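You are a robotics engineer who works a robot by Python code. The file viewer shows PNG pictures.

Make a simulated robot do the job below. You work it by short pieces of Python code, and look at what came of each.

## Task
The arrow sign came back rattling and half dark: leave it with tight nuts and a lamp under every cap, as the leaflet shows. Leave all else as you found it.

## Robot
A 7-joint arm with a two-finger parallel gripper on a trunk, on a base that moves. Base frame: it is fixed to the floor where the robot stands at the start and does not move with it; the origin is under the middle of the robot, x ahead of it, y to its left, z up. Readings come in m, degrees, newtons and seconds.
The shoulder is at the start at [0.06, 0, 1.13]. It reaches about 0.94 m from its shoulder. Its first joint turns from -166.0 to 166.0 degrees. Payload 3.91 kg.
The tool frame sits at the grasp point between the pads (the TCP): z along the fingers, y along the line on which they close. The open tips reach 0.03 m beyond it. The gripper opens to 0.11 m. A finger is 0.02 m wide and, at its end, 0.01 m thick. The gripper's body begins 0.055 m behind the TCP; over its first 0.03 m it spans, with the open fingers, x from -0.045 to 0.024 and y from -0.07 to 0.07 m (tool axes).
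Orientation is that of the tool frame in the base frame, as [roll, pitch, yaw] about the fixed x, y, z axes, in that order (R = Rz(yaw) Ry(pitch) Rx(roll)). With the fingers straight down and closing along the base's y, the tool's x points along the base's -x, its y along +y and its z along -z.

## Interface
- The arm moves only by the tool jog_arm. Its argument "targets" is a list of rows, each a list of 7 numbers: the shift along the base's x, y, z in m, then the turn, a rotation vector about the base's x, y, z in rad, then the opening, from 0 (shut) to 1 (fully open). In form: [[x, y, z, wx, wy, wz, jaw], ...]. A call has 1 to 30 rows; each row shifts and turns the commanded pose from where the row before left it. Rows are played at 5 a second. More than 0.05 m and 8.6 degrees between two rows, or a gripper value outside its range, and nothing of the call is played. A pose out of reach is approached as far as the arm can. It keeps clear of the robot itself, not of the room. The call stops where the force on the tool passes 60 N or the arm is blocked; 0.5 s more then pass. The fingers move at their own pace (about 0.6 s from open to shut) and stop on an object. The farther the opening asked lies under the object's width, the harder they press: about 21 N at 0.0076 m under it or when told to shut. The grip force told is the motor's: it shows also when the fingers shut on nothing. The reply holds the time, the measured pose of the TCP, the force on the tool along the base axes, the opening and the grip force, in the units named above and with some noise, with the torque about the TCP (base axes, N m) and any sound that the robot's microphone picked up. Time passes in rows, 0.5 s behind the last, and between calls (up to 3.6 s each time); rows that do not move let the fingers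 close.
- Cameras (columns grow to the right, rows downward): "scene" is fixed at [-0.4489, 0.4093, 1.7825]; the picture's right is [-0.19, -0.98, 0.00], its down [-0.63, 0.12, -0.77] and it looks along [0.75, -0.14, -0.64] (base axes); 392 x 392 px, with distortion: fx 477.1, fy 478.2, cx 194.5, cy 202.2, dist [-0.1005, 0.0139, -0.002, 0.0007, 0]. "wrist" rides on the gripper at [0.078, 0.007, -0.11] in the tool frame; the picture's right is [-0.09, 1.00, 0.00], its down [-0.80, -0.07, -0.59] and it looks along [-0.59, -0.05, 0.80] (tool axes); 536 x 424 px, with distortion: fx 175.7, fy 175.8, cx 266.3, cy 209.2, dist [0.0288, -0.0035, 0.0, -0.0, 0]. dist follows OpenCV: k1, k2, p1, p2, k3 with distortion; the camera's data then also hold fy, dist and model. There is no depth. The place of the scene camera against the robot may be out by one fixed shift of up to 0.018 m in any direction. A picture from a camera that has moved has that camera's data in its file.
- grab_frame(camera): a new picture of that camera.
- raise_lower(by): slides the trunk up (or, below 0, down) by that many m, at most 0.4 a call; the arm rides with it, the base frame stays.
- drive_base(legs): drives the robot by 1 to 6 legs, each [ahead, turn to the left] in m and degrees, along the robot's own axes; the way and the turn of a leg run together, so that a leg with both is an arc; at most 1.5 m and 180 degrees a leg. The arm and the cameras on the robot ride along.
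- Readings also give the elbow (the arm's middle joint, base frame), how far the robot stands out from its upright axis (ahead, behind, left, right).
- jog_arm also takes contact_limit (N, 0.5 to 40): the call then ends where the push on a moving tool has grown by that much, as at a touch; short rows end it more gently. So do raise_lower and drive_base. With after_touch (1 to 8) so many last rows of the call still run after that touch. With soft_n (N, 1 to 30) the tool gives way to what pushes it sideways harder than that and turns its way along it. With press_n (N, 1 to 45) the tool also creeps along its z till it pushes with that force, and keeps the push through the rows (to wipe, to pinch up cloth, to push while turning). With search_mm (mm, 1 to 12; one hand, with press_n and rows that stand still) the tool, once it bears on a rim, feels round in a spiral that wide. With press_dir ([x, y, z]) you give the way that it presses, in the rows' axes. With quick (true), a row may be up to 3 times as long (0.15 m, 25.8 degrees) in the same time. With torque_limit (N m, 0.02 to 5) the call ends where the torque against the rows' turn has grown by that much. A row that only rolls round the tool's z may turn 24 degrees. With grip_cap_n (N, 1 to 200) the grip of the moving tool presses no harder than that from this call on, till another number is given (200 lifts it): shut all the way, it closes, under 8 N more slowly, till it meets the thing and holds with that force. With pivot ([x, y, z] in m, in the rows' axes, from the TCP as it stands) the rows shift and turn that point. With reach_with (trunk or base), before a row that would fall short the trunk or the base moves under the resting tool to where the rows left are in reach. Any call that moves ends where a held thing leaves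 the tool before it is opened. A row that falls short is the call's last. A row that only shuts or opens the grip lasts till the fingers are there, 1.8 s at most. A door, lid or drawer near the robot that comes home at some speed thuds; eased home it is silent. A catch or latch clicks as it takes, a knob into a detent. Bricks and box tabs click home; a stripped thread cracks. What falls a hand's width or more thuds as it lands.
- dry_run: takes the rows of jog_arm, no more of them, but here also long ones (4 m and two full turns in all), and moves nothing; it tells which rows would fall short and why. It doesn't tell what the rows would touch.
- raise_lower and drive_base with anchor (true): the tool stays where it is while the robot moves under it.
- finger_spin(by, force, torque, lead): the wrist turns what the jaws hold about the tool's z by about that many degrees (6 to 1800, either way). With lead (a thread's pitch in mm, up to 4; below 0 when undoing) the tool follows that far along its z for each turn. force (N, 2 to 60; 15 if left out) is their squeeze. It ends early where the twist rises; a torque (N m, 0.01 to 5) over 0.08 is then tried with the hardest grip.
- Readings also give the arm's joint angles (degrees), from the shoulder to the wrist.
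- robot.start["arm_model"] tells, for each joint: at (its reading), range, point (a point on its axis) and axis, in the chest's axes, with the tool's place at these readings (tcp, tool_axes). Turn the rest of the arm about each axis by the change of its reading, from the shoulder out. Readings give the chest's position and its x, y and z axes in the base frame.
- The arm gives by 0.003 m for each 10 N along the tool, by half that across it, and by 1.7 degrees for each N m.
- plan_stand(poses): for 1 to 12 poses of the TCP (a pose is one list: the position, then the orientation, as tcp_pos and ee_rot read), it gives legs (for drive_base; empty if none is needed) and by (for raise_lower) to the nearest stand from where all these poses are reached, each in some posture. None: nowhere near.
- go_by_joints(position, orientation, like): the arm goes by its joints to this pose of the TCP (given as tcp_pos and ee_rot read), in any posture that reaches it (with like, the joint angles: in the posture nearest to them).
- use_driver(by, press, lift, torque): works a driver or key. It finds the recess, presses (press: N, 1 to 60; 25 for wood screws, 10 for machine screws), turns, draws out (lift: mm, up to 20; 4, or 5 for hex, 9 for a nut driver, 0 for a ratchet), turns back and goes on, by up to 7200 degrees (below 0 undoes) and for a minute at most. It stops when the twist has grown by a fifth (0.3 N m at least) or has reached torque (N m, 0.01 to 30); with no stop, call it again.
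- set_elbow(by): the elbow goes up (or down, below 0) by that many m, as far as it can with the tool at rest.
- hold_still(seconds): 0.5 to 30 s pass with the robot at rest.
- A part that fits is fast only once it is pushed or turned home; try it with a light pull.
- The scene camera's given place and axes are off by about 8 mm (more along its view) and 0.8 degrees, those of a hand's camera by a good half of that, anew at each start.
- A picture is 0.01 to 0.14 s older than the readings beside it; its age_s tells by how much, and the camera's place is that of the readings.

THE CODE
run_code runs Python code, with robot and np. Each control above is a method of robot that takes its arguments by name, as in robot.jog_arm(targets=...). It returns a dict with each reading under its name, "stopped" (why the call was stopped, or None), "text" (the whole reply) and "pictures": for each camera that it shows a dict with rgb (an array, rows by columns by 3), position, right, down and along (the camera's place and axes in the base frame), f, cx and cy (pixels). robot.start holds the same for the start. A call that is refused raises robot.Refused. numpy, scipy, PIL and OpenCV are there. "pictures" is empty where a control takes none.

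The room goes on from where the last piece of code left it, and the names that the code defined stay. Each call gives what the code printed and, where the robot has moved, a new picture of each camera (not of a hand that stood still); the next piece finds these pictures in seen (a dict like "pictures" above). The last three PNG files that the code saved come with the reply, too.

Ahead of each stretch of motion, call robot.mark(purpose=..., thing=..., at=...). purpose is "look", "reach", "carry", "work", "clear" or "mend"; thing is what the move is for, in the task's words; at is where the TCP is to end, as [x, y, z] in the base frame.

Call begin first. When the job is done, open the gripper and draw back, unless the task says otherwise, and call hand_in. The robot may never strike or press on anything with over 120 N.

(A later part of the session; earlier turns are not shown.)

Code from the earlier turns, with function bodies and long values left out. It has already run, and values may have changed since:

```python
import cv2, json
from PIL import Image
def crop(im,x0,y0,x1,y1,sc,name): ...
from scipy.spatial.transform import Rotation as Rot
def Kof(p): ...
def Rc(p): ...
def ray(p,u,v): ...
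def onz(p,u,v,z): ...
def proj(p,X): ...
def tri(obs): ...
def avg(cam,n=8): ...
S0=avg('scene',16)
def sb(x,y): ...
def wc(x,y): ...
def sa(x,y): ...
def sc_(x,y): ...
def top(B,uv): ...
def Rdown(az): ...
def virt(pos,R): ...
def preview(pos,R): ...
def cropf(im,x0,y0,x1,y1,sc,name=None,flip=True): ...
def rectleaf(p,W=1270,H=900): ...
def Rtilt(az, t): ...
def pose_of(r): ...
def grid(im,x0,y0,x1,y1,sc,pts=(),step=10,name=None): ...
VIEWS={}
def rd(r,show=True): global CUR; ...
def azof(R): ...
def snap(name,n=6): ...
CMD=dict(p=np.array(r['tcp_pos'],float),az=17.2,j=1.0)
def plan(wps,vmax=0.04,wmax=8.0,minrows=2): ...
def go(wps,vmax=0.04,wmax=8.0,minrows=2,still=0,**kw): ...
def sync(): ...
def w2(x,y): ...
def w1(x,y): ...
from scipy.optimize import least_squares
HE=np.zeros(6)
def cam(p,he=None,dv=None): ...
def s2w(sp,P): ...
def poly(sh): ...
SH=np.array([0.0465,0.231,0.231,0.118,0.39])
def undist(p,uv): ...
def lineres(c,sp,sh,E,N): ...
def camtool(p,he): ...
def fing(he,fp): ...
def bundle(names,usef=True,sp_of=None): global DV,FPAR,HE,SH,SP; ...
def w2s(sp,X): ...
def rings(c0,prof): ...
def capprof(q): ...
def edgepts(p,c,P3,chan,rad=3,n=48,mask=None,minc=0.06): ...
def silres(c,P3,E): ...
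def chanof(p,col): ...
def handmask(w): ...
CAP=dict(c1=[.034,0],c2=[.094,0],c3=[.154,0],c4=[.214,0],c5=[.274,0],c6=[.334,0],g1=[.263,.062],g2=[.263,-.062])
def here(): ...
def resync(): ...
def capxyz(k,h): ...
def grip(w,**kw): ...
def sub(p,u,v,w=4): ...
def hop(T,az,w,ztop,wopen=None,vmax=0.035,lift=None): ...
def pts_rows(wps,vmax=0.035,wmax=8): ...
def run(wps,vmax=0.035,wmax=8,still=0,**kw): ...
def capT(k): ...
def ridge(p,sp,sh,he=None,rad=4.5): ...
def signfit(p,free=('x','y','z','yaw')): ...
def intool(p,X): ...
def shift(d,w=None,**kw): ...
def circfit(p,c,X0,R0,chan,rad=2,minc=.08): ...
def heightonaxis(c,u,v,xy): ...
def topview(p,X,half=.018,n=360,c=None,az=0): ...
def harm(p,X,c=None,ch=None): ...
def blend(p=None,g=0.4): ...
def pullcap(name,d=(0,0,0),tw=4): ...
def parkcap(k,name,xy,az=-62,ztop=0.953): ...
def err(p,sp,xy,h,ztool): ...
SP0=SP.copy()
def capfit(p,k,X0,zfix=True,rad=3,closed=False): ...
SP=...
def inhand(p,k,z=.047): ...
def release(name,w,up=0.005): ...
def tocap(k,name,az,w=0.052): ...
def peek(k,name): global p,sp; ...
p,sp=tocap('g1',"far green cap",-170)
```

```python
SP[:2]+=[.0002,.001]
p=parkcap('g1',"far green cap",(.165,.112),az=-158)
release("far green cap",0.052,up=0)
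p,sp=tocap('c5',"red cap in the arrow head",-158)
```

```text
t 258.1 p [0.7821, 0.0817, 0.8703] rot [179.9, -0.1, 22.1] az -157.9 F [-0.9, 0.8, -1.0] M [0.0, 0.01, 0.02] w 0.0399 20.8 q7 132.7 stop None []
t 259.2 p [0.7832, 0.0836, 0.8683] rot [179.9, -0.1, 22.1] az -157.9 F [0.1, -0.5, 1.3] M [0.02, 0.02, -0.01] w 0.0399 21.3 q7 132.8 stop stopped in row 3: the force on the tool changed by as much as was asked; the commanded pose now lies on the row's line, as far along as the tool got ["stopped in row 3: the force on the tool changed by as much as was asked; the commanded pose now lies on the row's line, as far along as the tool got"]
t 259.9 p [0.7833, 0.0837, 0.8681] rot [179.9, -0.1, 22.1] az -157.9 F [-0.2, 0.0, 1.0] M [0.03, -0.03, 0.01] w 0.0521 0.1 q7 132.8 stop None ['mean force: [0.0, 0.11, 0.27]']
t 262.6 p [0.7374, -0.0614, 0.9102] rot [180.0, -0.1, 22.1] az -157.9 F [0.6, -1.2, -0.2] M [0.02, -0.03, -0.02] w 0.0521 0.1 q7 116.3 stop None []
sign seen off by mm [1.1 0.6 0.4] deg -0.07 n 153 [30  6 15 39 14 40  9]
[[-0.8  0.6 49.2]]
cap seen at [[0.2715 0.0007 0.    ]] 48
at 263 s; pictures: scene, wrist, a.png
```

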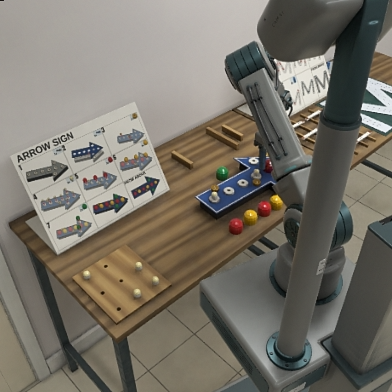

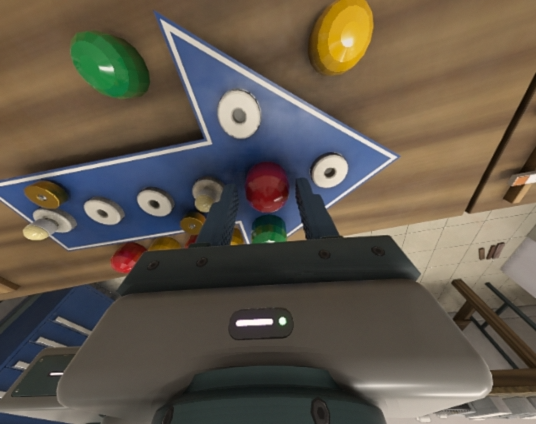

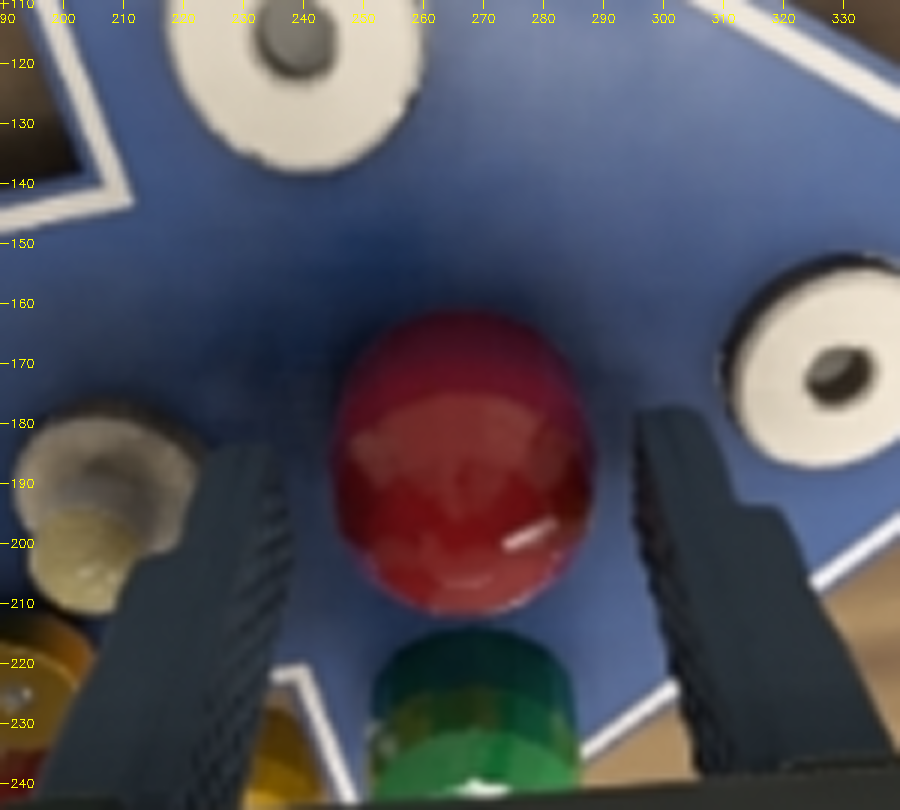

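```python
CAP['c5']=np.array([.2714,0.0001])
peek('c5',"red cap in the arrow head")
```

```text
t 264.5 p [0.7375, -0.0635, 0.9186] rot [180.0, 0.0, 34.0] az -146.0 F [0.7, 0.5, -0.4] M [-0.04, -0.03, 0.01] w 0.0411 20.4 q7 106.5 stop None ['heard: pop']
t 265.4 p [0.7364, -0.0662, 0.9628] rot [180.0, 0.0, 34.0] az -146.0 F [-0.3, -0.9, -0.3] M [-0.01, -0.02, -0.01] w 0.0411 20.5 q7 108.2 stop None []
sign seen off by mm [-1.2 -0.8 -0.4] deg 0.03 n 160 [39  0 15 39 14 43 10]
at 265 s; pictures: scene, wrist, a.png
```

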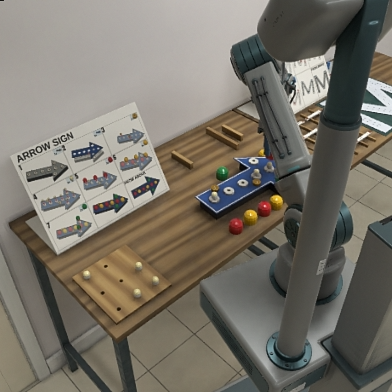

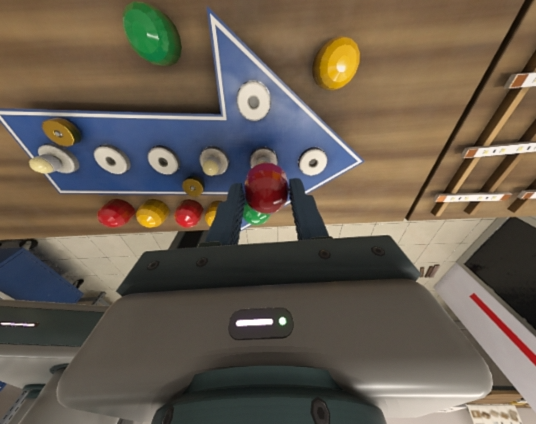

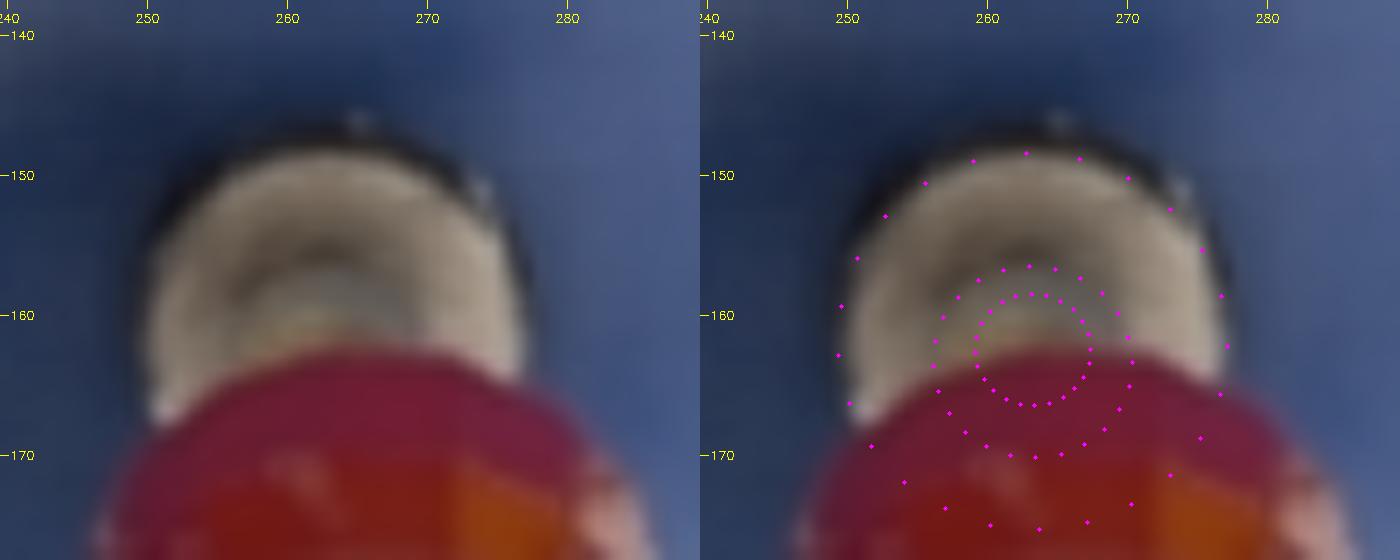

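```python
def capoff(k,tag):
    global p,sp
    p=snap(k+tag);blend(p);sp=signfit(p);v=inhand(p,k)
    d=s2w(sp,CAP[k])[0]-(p['t']+p['R']@v);print('to seat mm',(d*1e3).round(1));return d
def presscap(k,name,d):
    global p,sp
    robot.mark(purpose="work",thing=name,at=(CMD['p']+d).tolist())
    j=CMD['j'];rest=-d[2]+.0075-.002;n=7
    rows=[[float(d[0]*.85),float(d[1]*.85),-.001,0,0,0,j],[0,0,-.001,0,0,0,j]]
    big=rest-n*.0015;rows+=[[0,0,-float(big)/2,0,0,0,j]]*2+[[0,0,-.0015,0,0,0,j]]*n
    r=rd(robot.jog_arm(targets=rows,contact_limit=16))
    CMD['p']=CMD['p']+np.sum([q[:3] for q in rows],0)
    p=snap(k+'press');sp=signfit(p);print('plate in tool',intool(p,s2w(sp,CAP[k])));inhand(p,k)
    if r['stopped']: CMD['p'][2]=p['t'][2]-r['force'][2]*.0003
    return r
v=inhand(p,'c5');d=s2w(sp,CAP['c5'])[0]-(p['t']+p['R']@v);print(d)
robot.mark(purpose="carry",thing="red cap in the arrow head",at=(CMD['p']+d).tolist())
p0=CMD['p'].copy();dd=d*[.6,.6,1]
run([(p0+[dd[0],dd[1],-.02],None,None),(p0+dd+[0,0,.011],None,None)])
d=capoff('c5','low')
if np.hypot(*d[:2])<.0035: r=presscap('c5',"red cap in the arrow head",d)
grid(p['rgb'],220,145,320,225,9,name='a.png')
```

```text
cap in hand mm [ 0.2  0.1 47. ] 47
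[-0.00123319  0.00261961 -0.05310514]
t 266.3 p [0.7358, -0.0624, 0.9198] rot [180.0, 0.1, 34.0] az -146.0 F [0.5, 0.4, 0.2] M [0.02, 0.04, -0.01] w 0.0411 20.7 q7 106.6 stop None []
sign seen off by mm [-0.9 -1.1 -0.5] deg -0.01 n 138 [33  0 15 39 14 34  3]
cap in hand mm [-0.1  0.4 47. ] 48
to seat mm [ 0.5 -0.7 -9.9]
t 268.8 p [0.7372, -0.0612, 0.9103] rot [179.9, -0.1, 34.0] az -146.0 F [-2.0, 1.3, 13.2] M [0.01, 0.05, -0.05] w 0.0412 21.2 q7 106.4 stop None ['heard: snap']
sign seen off by mm [-0.8 -0.7  0.6] deg 0.02 n 133 [34  0 14 39 14 32  0]
plate in tool [[-2.   0.2 46.7]]
cap in hand mm [-1.4  0.2 47. ] 48
at 269 s; pictures: scene, wrist, a.png
```

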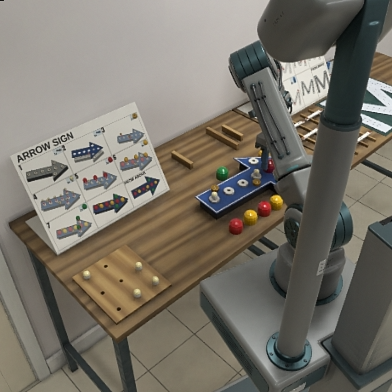

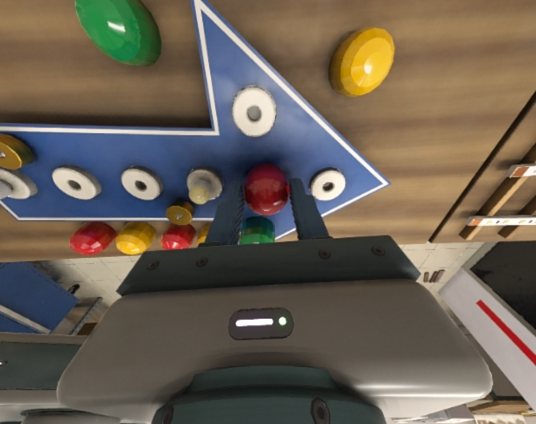

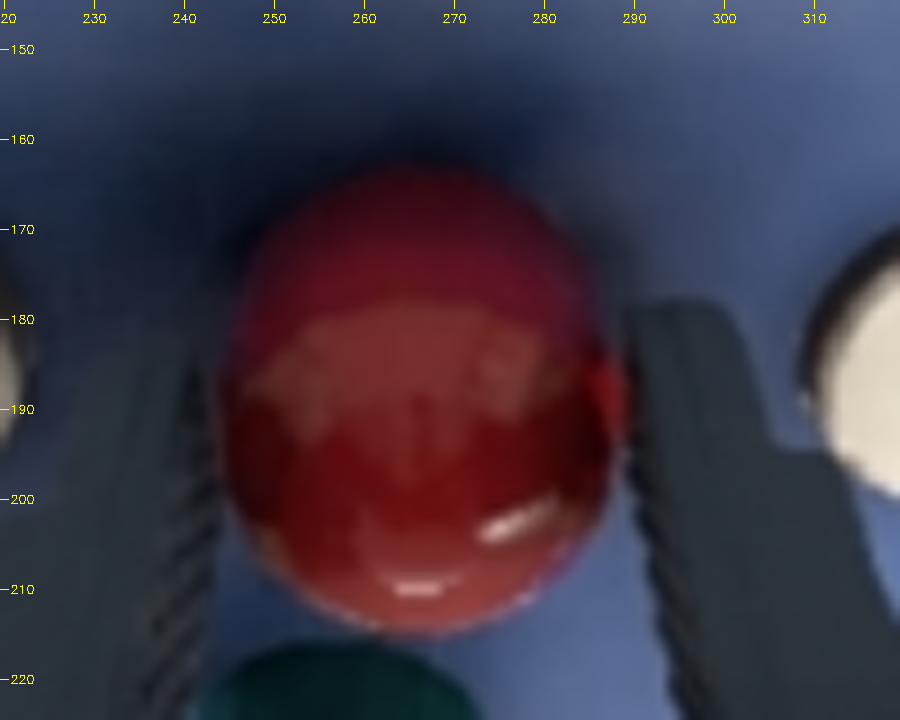

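```python
SP[:2]=SP[:2]+(sp[:2]-SP[:2])*.6
ims=[]
for k in('n1c','n2e','g1a','c6up'):
    ims.append(grid(VIEWS[k]['rgb'],0,250,110,345,6))
Image.fromarray(np.vstack([np.hstack(ims[:2]),np.hstack(ims[2:])])).save('a.png')
# scene camera, corrected on the sign's outline and the leaflet's corner
def scam(x):
    q=dict(S0);q['position']=S0['position']+x[:3];M=Rot.from_rotvec(x[3:]).as_matrix()@Rc(S0);q['right'],q['down'],q['along']=M.T;return q
V=s2w(SP0,poly(SH));obs=[(V[0],sb(295,650)),(V[1],sb(783,376)),(V[2],sb(933,470)),(V[3],sb(986,151)),(V[4],sb(468,166)),(V[5],sb(597,247)),(V[6],sb(118,511)),(np.array([0.7468,0.2666,0.8278]),sa(1016,597))]
o=least_squares(lambda x:np.r_[np.concatenate([(proj(scam(x),X)[0]-uv)/.4 for X,uv in obs]),x[:3]/.008,x[3:]/.012],np.zeros(6),x_scale=.001);SC=scam(o.x);print(o.x.round(4),o.fun.round(1))
LS=dict(l1=(186,312),l2=(550,250),l3=(668,352),l4=(540,440))
for z in(.85,.86): print(z,{k:onz(SC,*sc_(*v),z).round(3) for k,v in LS.items()})
```

```text
[-0.0026  0.0091  0.0068  0.008   0.0028 -0.0123] [-0.4 -0.5  0.1 -0.8  0.3  0.4  1.1 -0.6 -0.7  0.1  0.5  1.7 -1.4 -0.7
  0.6  0.4 -0.3  1.1  0.9  0.7  0.2 -1. ]
0.85 {'l1': array([0.414, 0.539, 0.85 ]), 'l2': array([0.418, 0.402, 0.85 ]), 'l3': array([0.359, 0.365, 0.85 ]), 'l4': array([0.327, 0.416, 0.85 ])}
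0.86 {'l1': array([0.404, 0.538, 0.86 ]), 'l2': array([0.408, 0.402, 0.86 ]), 'l3': array([0.35 , 0.366, 0.86 ]), 'l4': array([0.319, 0.416, 0.86 ])}
at 269 s; pictures: a.png
```

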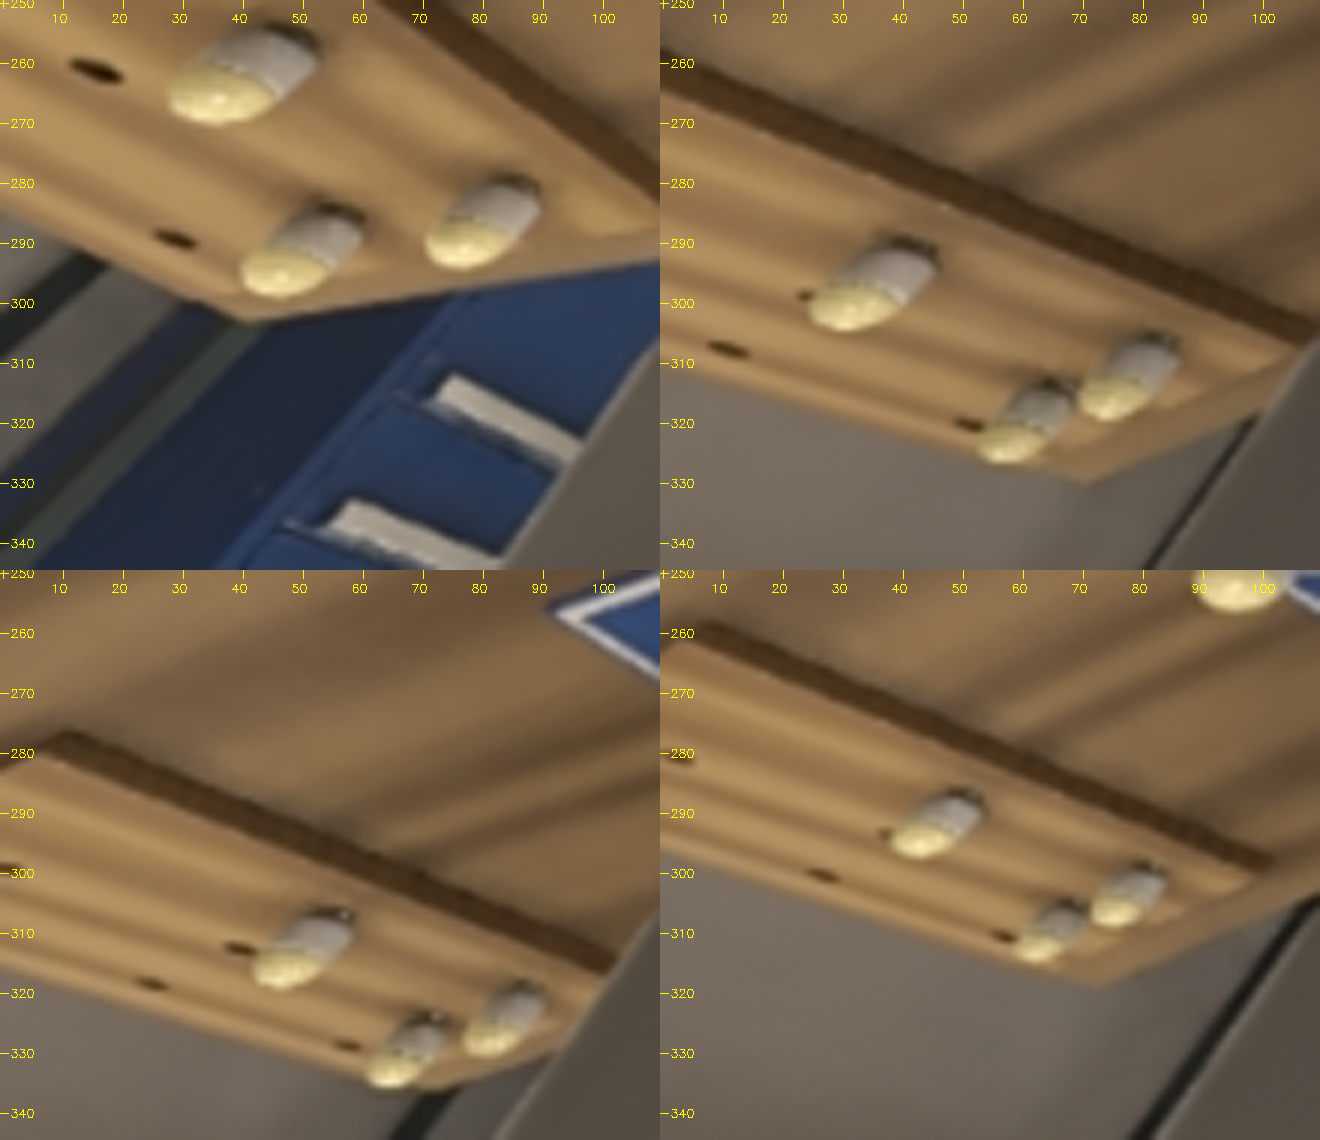

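```python
c_=lambda k:cam(VIEWS[k])
LP={}
for k,ob in dict(l2=[('n1c',37.3,264.5),('n2e',32.3,299.6),('g1a',47.2,315),('c6up',43.7,293.6)],l3=[('n1c',77.2,289.3),('n2e',75.0,315.5),('g1a',81.7,326.8),('c6up',75.8,305.5)],l4=[('n1c',47,294.3),('n2e',58,322.8),('g1a',65.5,332.3),('c6up',62.8,311.8)]).items():
    X=tri([(c_(v),a,b) for v,a,b in ob]+[(SC,*sc_(*LS[k]))]);LP[k]=X[0];print(k,X[0].round(4),np.round(X[1],4))
H=tri([(c_('n1c'),15.5,261.5),(c_('g1a'),39.3,312.5),(SC,*sc_(428,355))]);print('hole',H)
H2=tri([(c_('n1c'),28.7,289.3),(c_('n2e'),51.3,320.2),(c_('g1a'),57.5,328.7),(SC,*sc_(411,553))]);print('hole',H2)
LP['l1']=onz(SC,*sc_(*LS['l1']),np.mean([LP[k][2] for k in('l2','l3','l4')]));print(LP['l1'])
for k in('l1','l2','l3','l4'):
    for az in(-146,-100,-62):
        T=LP[k].copy();T[2]=0.875
        a=CMD['p']+[0,0,.05];rows=[[0,0,.05,0,0,0,.3],[*(T+[0,0,.07]-a),0,0,np.radians(az-CMD['az']),.3],[0,0,-.07,0,0,0,.3]]
        print(k,az,robot.dry_run(targets=[[float(x) for x in q] for q in rows])['text'].replace('\n',' | '))
```

```text
l2 [0.4241 0.4034 0.8455] [0.0011 0.0011 0.0015 0.0008 0.0022]
l3 [0.3644 0.3669 0.8459] [0.0011 0.002  0.0008 0.0005 0.0027]
l4 [0.3326 0.4179 0.8461] [0.001  0.0017 0.0006 0.0009 0.0027]
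hole (array([0.39429751, 0.45333084, 0.82886141]), [np.float64(0.00030703041144903594), np.float64(0.0009577200376308462), np.float64(0.0008207821684559344)])
hole (array([0.30318411, 0.46750168, 0.82904345]), [np.float64(0.0005991264692128734), np.float64(0.0011464821547378812), np.float64(0.0005252376798239672), np.float64(0.0010236648645796866)])
[0.41751725 0.53997066 0.84586206]
l1 -146 every row is in reach
l1 -100 every row is in reach
l1 -62 every row is in reach
l2 -146 every row is in reach
l2 -100 every row is in reach
l2 -62 every row is in reach
l3 -146 every row is in reach
l3 -100 every row is in reach
l3 -62 every row is in reach
l4 -146 every row is in reach
l4 -100 every row is in reach
l4 -62 every row is in reach
at 269 s; pictures: scene, wrist
```

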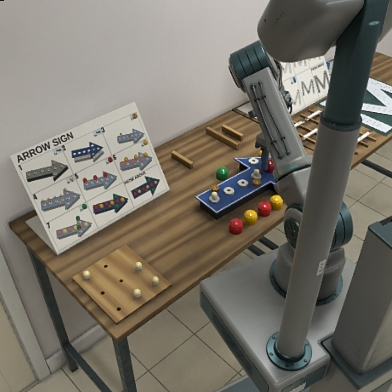

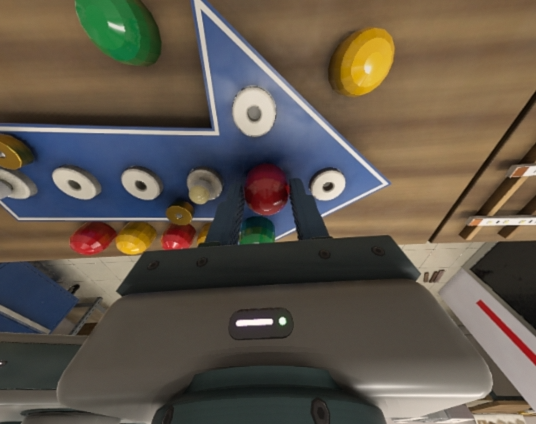

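```python
release("red cap in the arrow head",0.052)
ZB=0.829
def travel(T,az,w,ztop=0.957,wopen=None,vmax=0.048):
    """lift, cross over, and glide down onto T (a hover point)"""
    p0=CMD['p'].copy();T=np.array(T,float);d=T[:2]-p0[:2];L=np.linalg.norm(d);a0=CMD['az'];u=d/L
    z1=max(p0[2]+.028,min(ztop-.008,p0[2]+.045))
    wps=[([*p0[:2],z1],None,wopen)]
    high0=p0[2]>0.89;high1=T[2]>0.91
    f1=.025/L if high0 else .4;f2=1-.03/L if high1 else .6
    for f,z in((f1,ztop+.004),(f2,ztop+.004)):
        wps.append(([*(p0[:2]+d*f),z],a0+(az-a0)*f,w if (w is None or f>.3) else wopen))
    wps.append(([*(T[:2]-u*.006),T[2]+.012],az,w));wps.append((T,az,w))
    return run(wps,vmax=vmax)
T=np.array([*LP['l2'][:2],0.895])
robot.mark(purpose="reach",thing="first spare lamp",at=[*T[:2],0.863])
travel(T,-62,0.032)
p=snap('l2h');blend(p)
grid(p['rgb'],200,100,340,235,8,proj(cam(p),rings([*LP['l2'][:2],ZB],[(.0089,.015)])[::2]),name='a.png')
```

```text
t 269.5 p [0.7381, -0.0626, 0.907] rot [180.0, -0.1, 33.9] az -146.1 F [0.2, 0.4, 0.0] M [0.03, -0.04, -0.01] w 0.0518 0.0 q7 106.3 stop None []
t 273.1 p [0.4256, 0.4043, 0.8928] rot [-179.7, -0.2, 118.2] az -61.8 F [0.7, -0.9, -0.5] M [-0.01, -0.02, -0.01] w 0.0318 0.0 q7 98.4 stop None []
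at 273 s; pictures: scene, wrist, a.png
```

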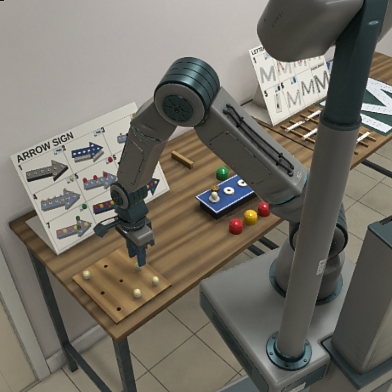

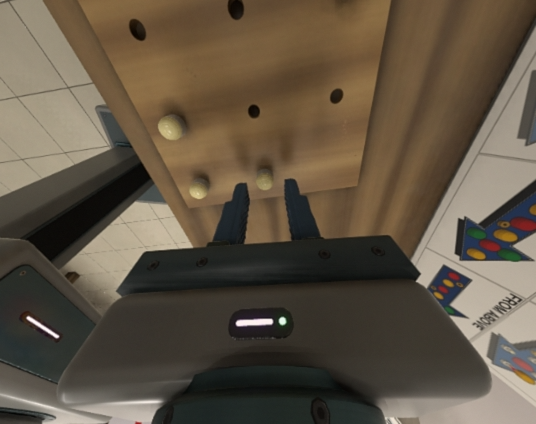

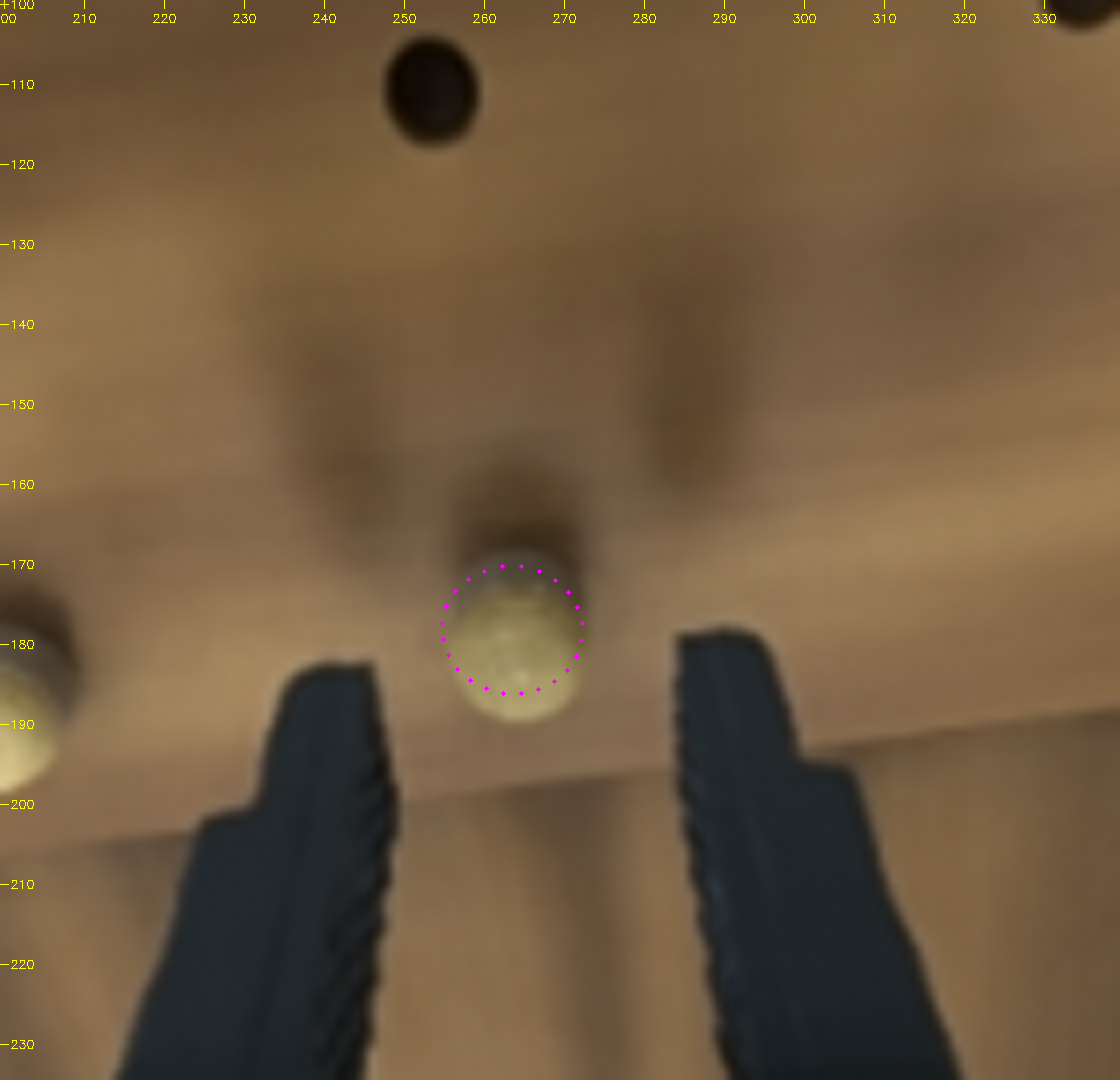

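```python
def darkblob(p,u,v,r=14):
    x0,y0=max(0,int(u-r)),max(0,int(v-r));g=p['rgbf'][y0:int(v+r),x0:int(u+r),0];hi=np.percentile(g,75);lo=g.min()
    w=np.clip(((hi+lo)/2+.2*(hi-lo)-g)/(.4*(hi-lo)),0,1);yy,xx=np.mgrid[:g.shape[0],:g.shape[1]];return x0+(w*xx).sum()/w.sum(),y0+(w*yy).sum()/w.sum()
hs=[darkblob(p,*q) for q in[(137,29.5),(253.5,111),(336.5,96)]];print(hs)
for z in(.826,.829,.832):
    Q=[onz(cam(p),*h,z) for h in hs];print(z,np.round(Q,4),np.linalg.norm(Q[1]-Q[0])/2**.5,np.linalg.norm(Q[2]-Q[1]))
print(tri([(cam(p),*hs[1]),(c_('n1c'),15.5,261.5),(c_('g1a'),39.3,312.5)]),tri([(cam(p),*hs[0]),(c_('n1c'),28.7,289.3),(c_('n2e'),51.3,320.2),(c_('g1a'),57.5,328.7)]))
# the dome's shape, from lamps in the sign
def domeprof(q): # heights over the seat
    R,h0,h1,H=q; return [(R,h0)]+[(R*np.cos(a),h1+(H-h1)*np.sin(a)) for a in np.radians([0,20,40,60,75,89])]
LQ=np.array([.0085,.015,.017,.024])
ych=lambda q:(q['rgbf'][...,1]-q['rgbf'][...,2])/255
SPs=SP;SP=SP0;obs=[]
for v,k in(('park_c2','c1'),('W9','c1'),('n1a','c1'),('park_c4','c4'),('W7','c1'),('c3a','c1')):
    spk=signfit(VIEWS[v]);obs.append((v,s2w(spk,[*CAP[k],.0061])[0]))
SP=SPs
for it in range(3):
    Es=[edgepts(VIEWS[v],c_(v),rings(X,domeprof(LQ)),ych(VIEWS[v]),rad=3,minc=.05) for v,X in obs]
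    o=least_squares(lambda q:np.concatenate([silres(c_(v),rings(X,domeprof(q)),E) for (v,X),E in zip(obs,Es)]),LQ,loss='soft_l1',f_scale=.3,x_scale=.001);LQ=o.x
print(LQ,np.median(abs(o.fun)))
v,X=obs[0];grid(VIEWS[v]['rgb'],415,105,505,170,12,proj(c_(v),rings(X,domeprof(LQ))[::2]),name='a.png')
```

```text
[(np.float64(137.05653617544579), np.float64(29.602328345972538)), (np.float64(253.42900935890526), np.float64(110.78846665930597)), (np.float64(335.98917742004176), np.float64(95.67825050040457))]
0.826 [[0.3002 0.4672 0.826 ]
 [0.3936 0.4531 0.826 ]
 [0.455  0.4909 0.826 ]] 0.06680739678138553 0.07202975198778148
0.829 [[0.3018 0.4674 0.829 ]
 [0.3937 0.4535 0.829 ]
 [0.454  0.4907 0.829 ]] 0.06569620724304205 0.07083170041393841
0.832 [[0.3034 0.4676 0.832 ]
 [0.3937 0.454  0.832 ]
 [0.453  0.4905 0.832 ]] 0.06458501770469861 0.06963364884009532
(array([0.39399232, 0.45380586, 0.8289183 ]), [np.float64(0.0004385304868473629), np.float64(0.0003876710641646086), np.float64(0.0008170323280912092)]) (array([0.30264368, 0.46801645, 0.82911025]), [np.float64(0.0008903575701460309), np.float64(0.0008081177574788431), np.float64(0.0008808213003999942), np.float64(0.0006559211757214924)])
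sign seen off by mm [1.  1.1 1.2] deg -0.07 n 52 [16  0  0  1  2 18 15]
sign seen off by mm [-1.   0.1 -0. ] deg -0.03 n 52 [19  0  0  0  0 15 18]
sign seen off by mm [ 0.5 -0.3  0.3] deg -0.06 n 62 [19  0  0  0  0 25 18]
sign seen off by mm [-0.6  0.4  0.8] deg 0.06 n 57 [22  0  0  6 13 16  0]
sign seen off by mm [ 0.1 -0.6 -0.6] deg -0.02 n 33 [ 4  0  0  0  0 11 18]
sign seen off by mm [ 0.4  0.1 -0. ] deg 0.09 n 117 [31  0  0 14 14 42 16]
[0.00865161 0.0152626  0.01599415 0.02328296] 0.235165614731784
at 273 s; pictures: a.png
```

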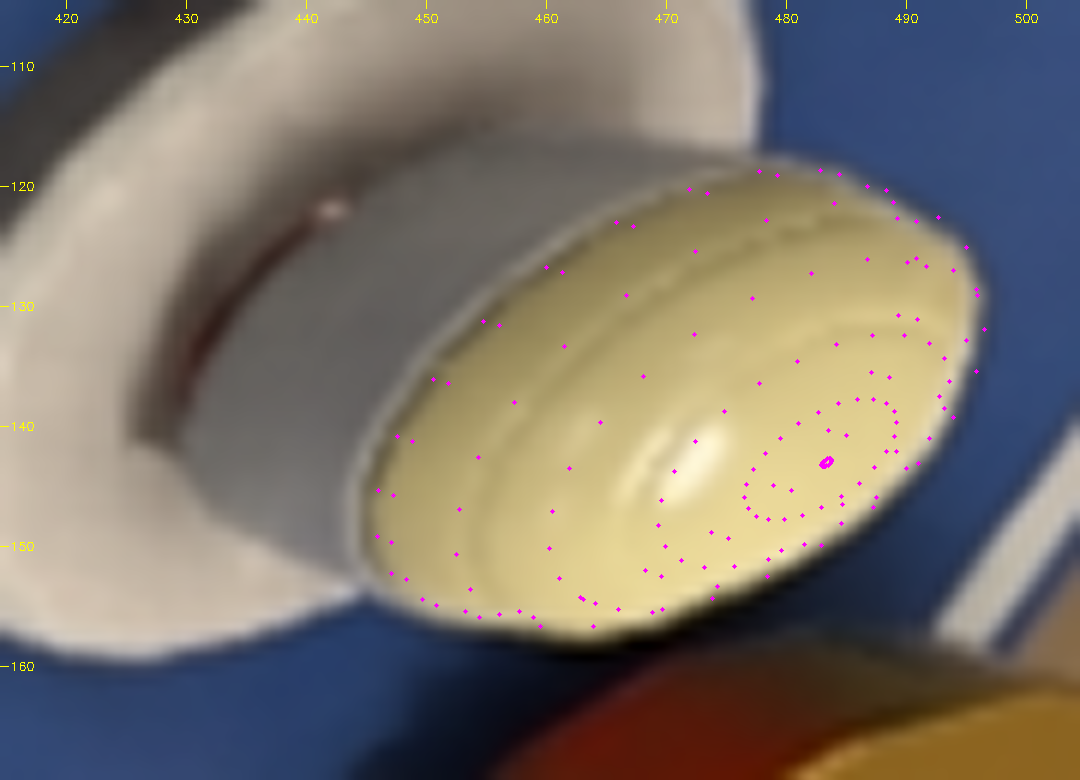

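```python
def wch(q):
    f=q['rgbf'];return (f[...,1]*1.6-f[...,0]*.9-f[...,2]*.55)/255
def lampfit(views,X0,zs=None,ch=wch,rad=3.5,show=True):
    x=np.array(X0,float)
    for it in range(4):
        Es=[edgepts(q,cam(q),rings(x,domeprof(LQ)),ch(q),rad=rad if it<2 else 1.8,minc=.03,n=36) for q in views]
        o=least_squares(lambda y:np.concatenate([silres(cam(q),rings(y,domeprof(LQ)),E)/.3 for q,E in zip(views,Es) if len(E)]+[[(y[2]-X0[2])/(zs or .01)]]),x,loss='soft_l1',x_scale=.001);x=o.x
    if show: print(x.round(4),[len(E) for E in Es],np.median(abs(o.fun)).round(2))
    return x,Es
ims=[]
for k in('l2','l3','l4'):
    x,Es=lampfit([p,VIEWS['n1c'],VIEWS['n2e']],[*LP[k][:2],ZB]);LP[k]=x
    u,v=proj(cam(p),x+[0,0,.016])[0].astype(int);ims.append(grid(p['rgb'],u-18,v-18,u+18,v+18,12,Es[0][:,:2]))
Image.fromarray(np.hstack(ims)).save('a.png')
```

```text
[0.4256 0.4017 0.8303] [32, 36, 33] 1.29
[0.3659 0.3651 0.8308] [36, 36, 36] 0.94
[0.334  0.4162 0.8303] [36, 36, 34] 1.07
at 273 s; pictures: a.png
```

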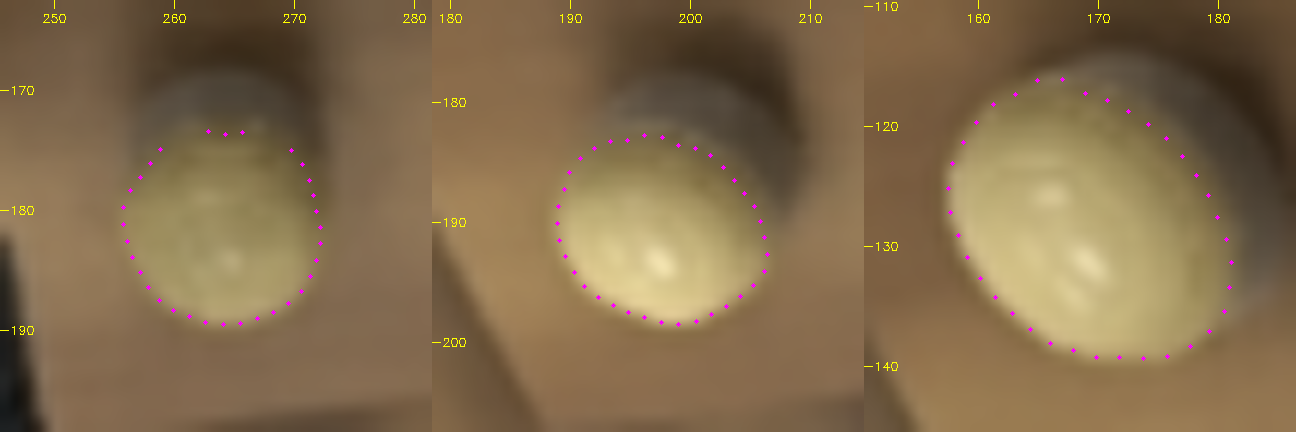

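```python
ZL=0.8300;GL=0.034
def downto(k,name):
    global p
    x,_=lampfit([p],[*LP[k][:2],ZL],zs=1e-5);d=x+[0,0,GL]-p['t'];print((d*1e3).round(1))
    robot.mark(purpose="reach",thing=name,at=(CMD['p']+d).tolist())
    p0=CMD['p'].copy();run([(p0+d*[1,1,.55],None,None),(p0+d*[1,1,.9],None,None),(p0+d,None,0.028)])
    p=snap(k+'g');blend(p);x,Es=lampfit([p],[*x[:2],ZL],zs=1e-5);LP[k]=x;print('lamp in tool',intool(p,x))
    grid(p['rgb'],235,165,300,215,12,Es[0][:,:2],name='a.png')
    return x+[0,0,GL]-p['t']
d=downto('l2',"first spare lamp");print(d)
```

```text
[0.4256 0.4016 0.83  ] [32] 0.58
[ -1.   -2.3 -32. ]
t 274.2 p [0.4246, 0.4019, 0.8607] rot [-179.8, -0.2, 118.0] az -62.0 F [-0.1, 0.6, -0.7] M [0.0, -0.01, 0.05] w 0.0278 0.1 q7 96.7 stop None []
[0.4249 0.4038 0.83  ] [15] 0.55
lamp in tool [[ 1.6 -0.6 32.3]]
[-0.00149977  0.00113016  0.00166412]
at 274 s; pictures: scene, wrist, a.png
```

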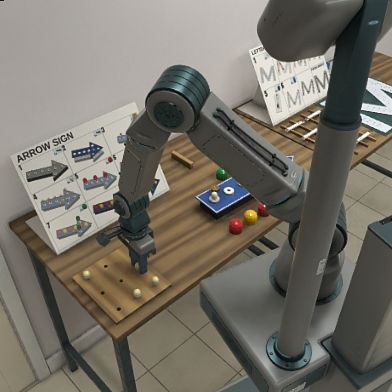

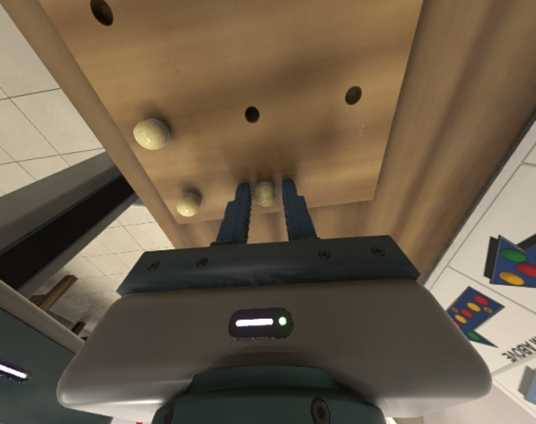

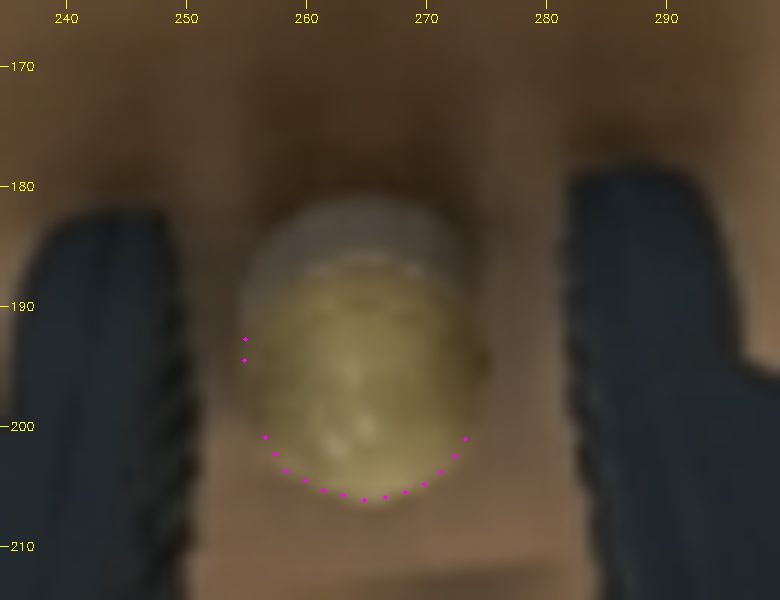

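```python
HOLES=np.array([onz(cam(VIEWS['l2h']),*h,ZB) for h in hs]+[onz(cam(VIEWS['l2h']),*darkblob(VIEWS['l2h'],236,10,r=16),ZB)])
def boardfix(p):
    """shift this picture's pose so that the board's holes fall in place"""
    uv=proj(cam(p),HOLES);hm=cv2.dilate(handmask(p['w']),np.ones((15,15),np.uint8));ob=[]
    for X,(u,v) in zip(HOLES,uv):
        if 20<u<516 and 16<v<230 and not hm[int(v),int(u)]: ob.append((X,darkblob(p,u,v,r=17)))
    o=least_squares(lambda x:np.r_[np.concatenate([(proj(cam(p,HE,np.r_[x,0,0,0]),X)[0]-b)/.2 for X,b in ob]+[[]]),x/.001],np.zeros(3),x_scale=.001)
    print('boardfix mm',(o.x*1e3).round(1),len(ob),o.fun[:-3].round(1));q=dict(p);q['t']=p['t']+o.x;return q
q=boardfix(p);x,Es=lampfit([q],LP['l2'],zs=1e-5);print(intool(q,x),intool(q,[0.4256,0.4016,.83]))
```

```text
boardfix mm [ 0.6 -1.2  0.8] 2 [-0.3 -0.5  0.3  0.7]
[0.4257 0.4021 0.83  ] [15] 0.58
[[ 1.  -0.7 33.2]] [[ 0.7 -1.  33.2]]
at 274 s; pictures: none, as the robot has not moved
```

```python
def picklamp(name,d):
    robot.mark(purpose="carry",thing=name,at=(CMD['p']+d+[0,0,.015]).tolist())
    j=CMD['j']=0.0
    r=rd(robot.jog_arm(targets=[[*map(float,d),0,0,0,0.024/.11],[0,0,0,0,0,0,j],[0,0,0,0,0,0,j],[0,0,0,0,0,0,j],[0,0,.003,0,0,0,j],[0,0,.005,0,0,0,j],[0,0,.007,0,0,0,j]],contact_limit=10))
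    CMD['p']=CMD['p']+d+[0,0,.015]
    if r['stopped']: resync()
    return r
r=picklamp("first spare lamp",q['R']@np.array([.0009,-.0008,-.0005]))
p=snap('l2up');blend(p);q=boardfix(p)
x,Es=lampfit([q],q['t']+q['R']@[0,0,.0337],zs=1e-5);print(intool(q,x))
grid(p['rgb'],235,160,300,215,12,Es[0][:,:2],name='a.png')
```

```text
t 276.3 p [0.4211, 0.4024, 0.8773] rot [-179.8, -0.2, 118.0] az -62.0 F [-0.1, -0.1, -0.8] M [-0.01, 0.01, 0.0] w 0.0167 21.2 q7 97.7 stop None []
boardfix mm [ 1.  -0.9  1.6] 3 [-0.5  1.  -0.  -0.6  0.7 -0.3]
[0.4234 0.4015 0.8456] [11] 0.2
[[-0.9 -0.3 33.7]]
at 276 s; pictures: scene, wrist, a.png
```

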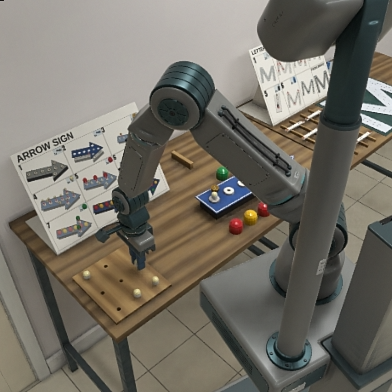

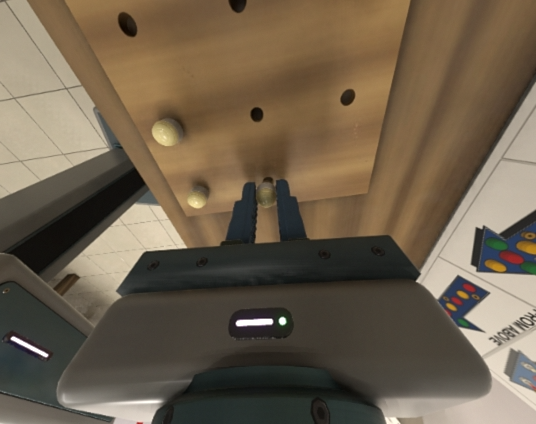

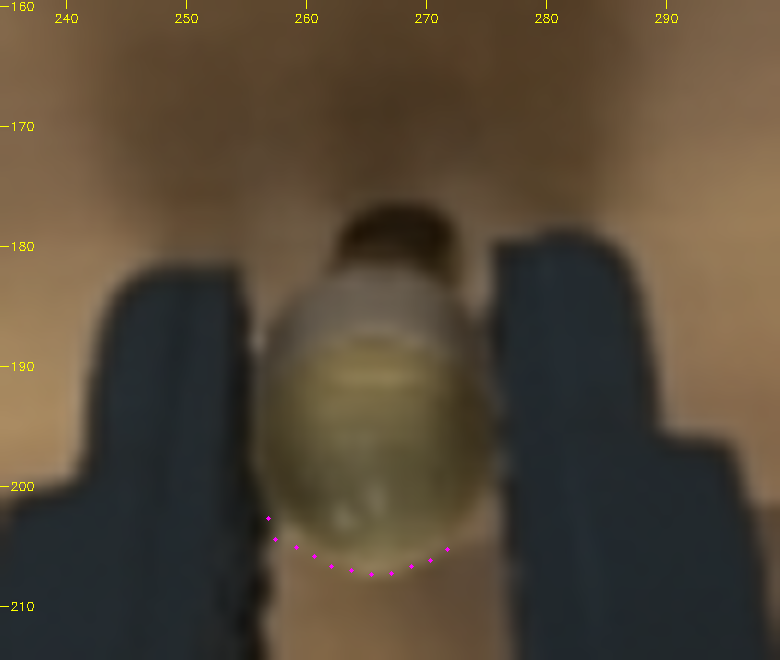

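```python
HS=0.0061
def tosocket(k,name,az=-62):
    global p,sp
    T=s2w(SP,[*CAP[k],HS+.0335+.018])[0]
    robot.mark(purpose="carry",thing=name,at=(T-[0,0,.018]).tolist())
    travel(T,az,None)
def lampoff(k,tag,z=.0335):
    global p,sp
    p=snap(k+tag,10);blend(p);sp=signfit(p)
    x,Es=lampfit([p],p['t']+p['R']@[0,0,z],zs=1e-5,ch=ych,show=False);v=(x-p['t'])@p['R']
    X=s2w(sp,[*CAP[k],HS])[0];print('lamp in hand',(v*1e3).round(1),len(Es[0]),'socket in tool',intool(p,X))
    a=grid(p['rgb'],238,155,296,213,12);b=grid(p['rgb'],238,155,296,213,12,np.vstack([Es[0][:,:2],proj(cam(p),rings(X,[(.0166,0),(.005,0)])[::2])]))
    Image.fromarray(np.hstack([a,b])).save('a.png');return X-x
tosocket('c2',"first spare lamp")
d=lampoff('c2','L');print((d*1e3).round(1))
```

```text
t 279.1 p [0.6499, 0.0922, 0.9225] rot [179.9, -0.1, 118.0] az -62.0 F [0.5, -0.1, 0.3] M [0.01, -0.01, 0.03] w 0.0172 21.7 q7 50.3 stop None []
sign seen off by mm [0.3 0.3 0. ] deg -0.01 n 60 [21  0  0  0  0 21 18]
lamp in hand [ 0.1 -0.2 33.5] 33 socket in tool [[ 1.9  3.9 53.8]]
[  2.8   3.5 -20.3]
at 279 s; pictures: scene, wrist, a.png
```

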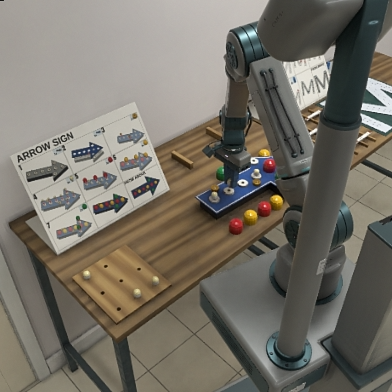

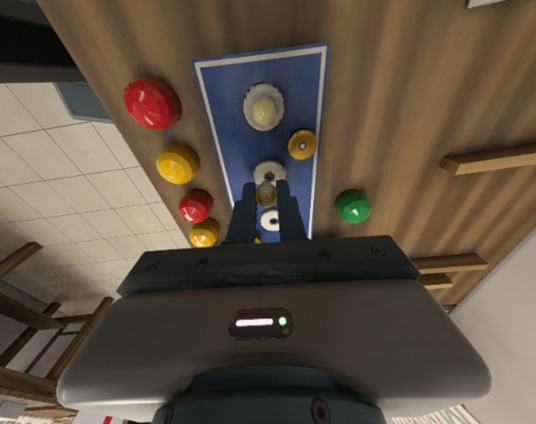

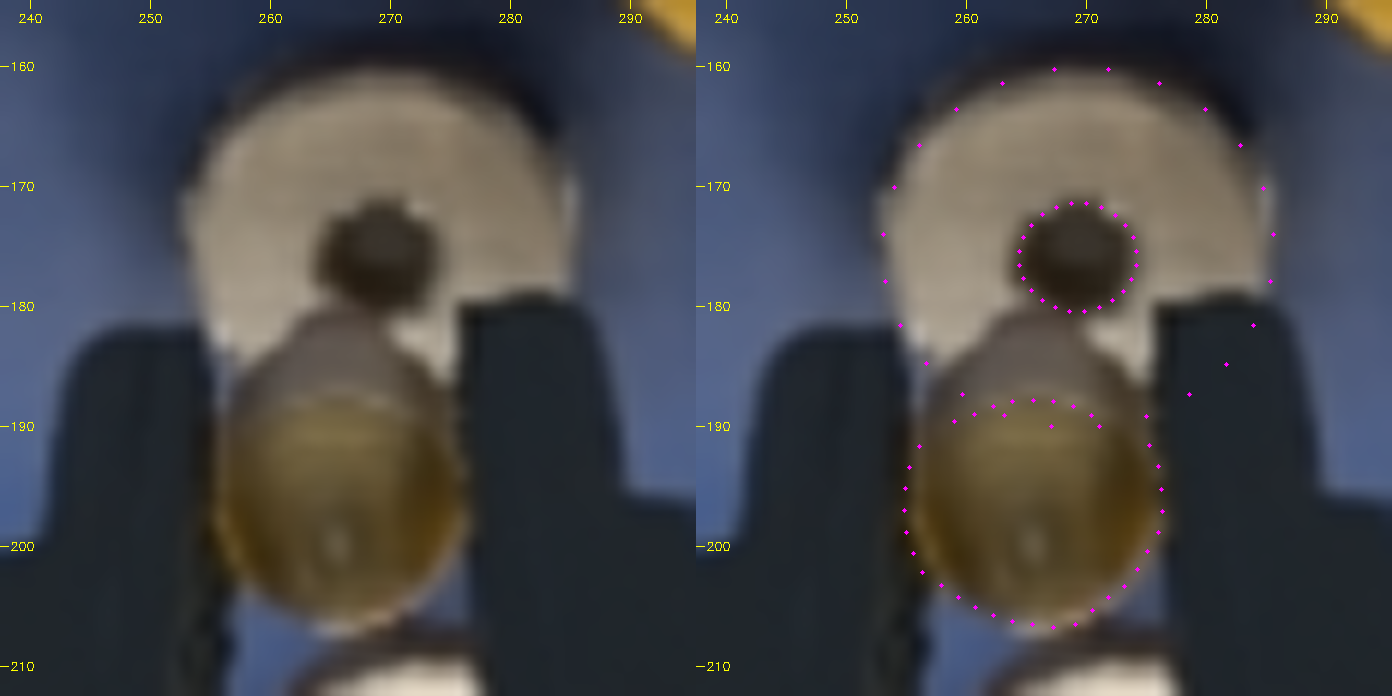

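```python
print(proj(camtool(p,HE),[[.0046,0,.0335+L] for L in(.008,.010,.012,.014)]).round(1))
shift([d[0]*.9,d[1]*.9,-.005])
d=lampoff('c2','L2');print((d*1e3).round(1))
```

```text
[[265.3 179.6]
 [265.3 178.6]
 [265.3 177.7]
 [265.3 176.7]]
t 279.7 p [0.6523, 0.0967, 0.9175] rot [-180.0, 0.0, 118.0] az -62.0 F [-0.5, 0.4, -0.4] M [-0.03, 0.0, 0.02] w 0.0172 21.0 q7 50.7 stop None []
sign seen off by mm [ 1.1 -0.4  0.2] deg 0.07 n 57 [20  0  0  0  0 19 18]
lamp in hand [ 0.1 -0.1 33.5] 34 socket in tool [[-0.3 -1.6 48.6]]
[ -1.1  -1.1 -15.1]
at 280 s; pictures: scene, wrist, a.png
```

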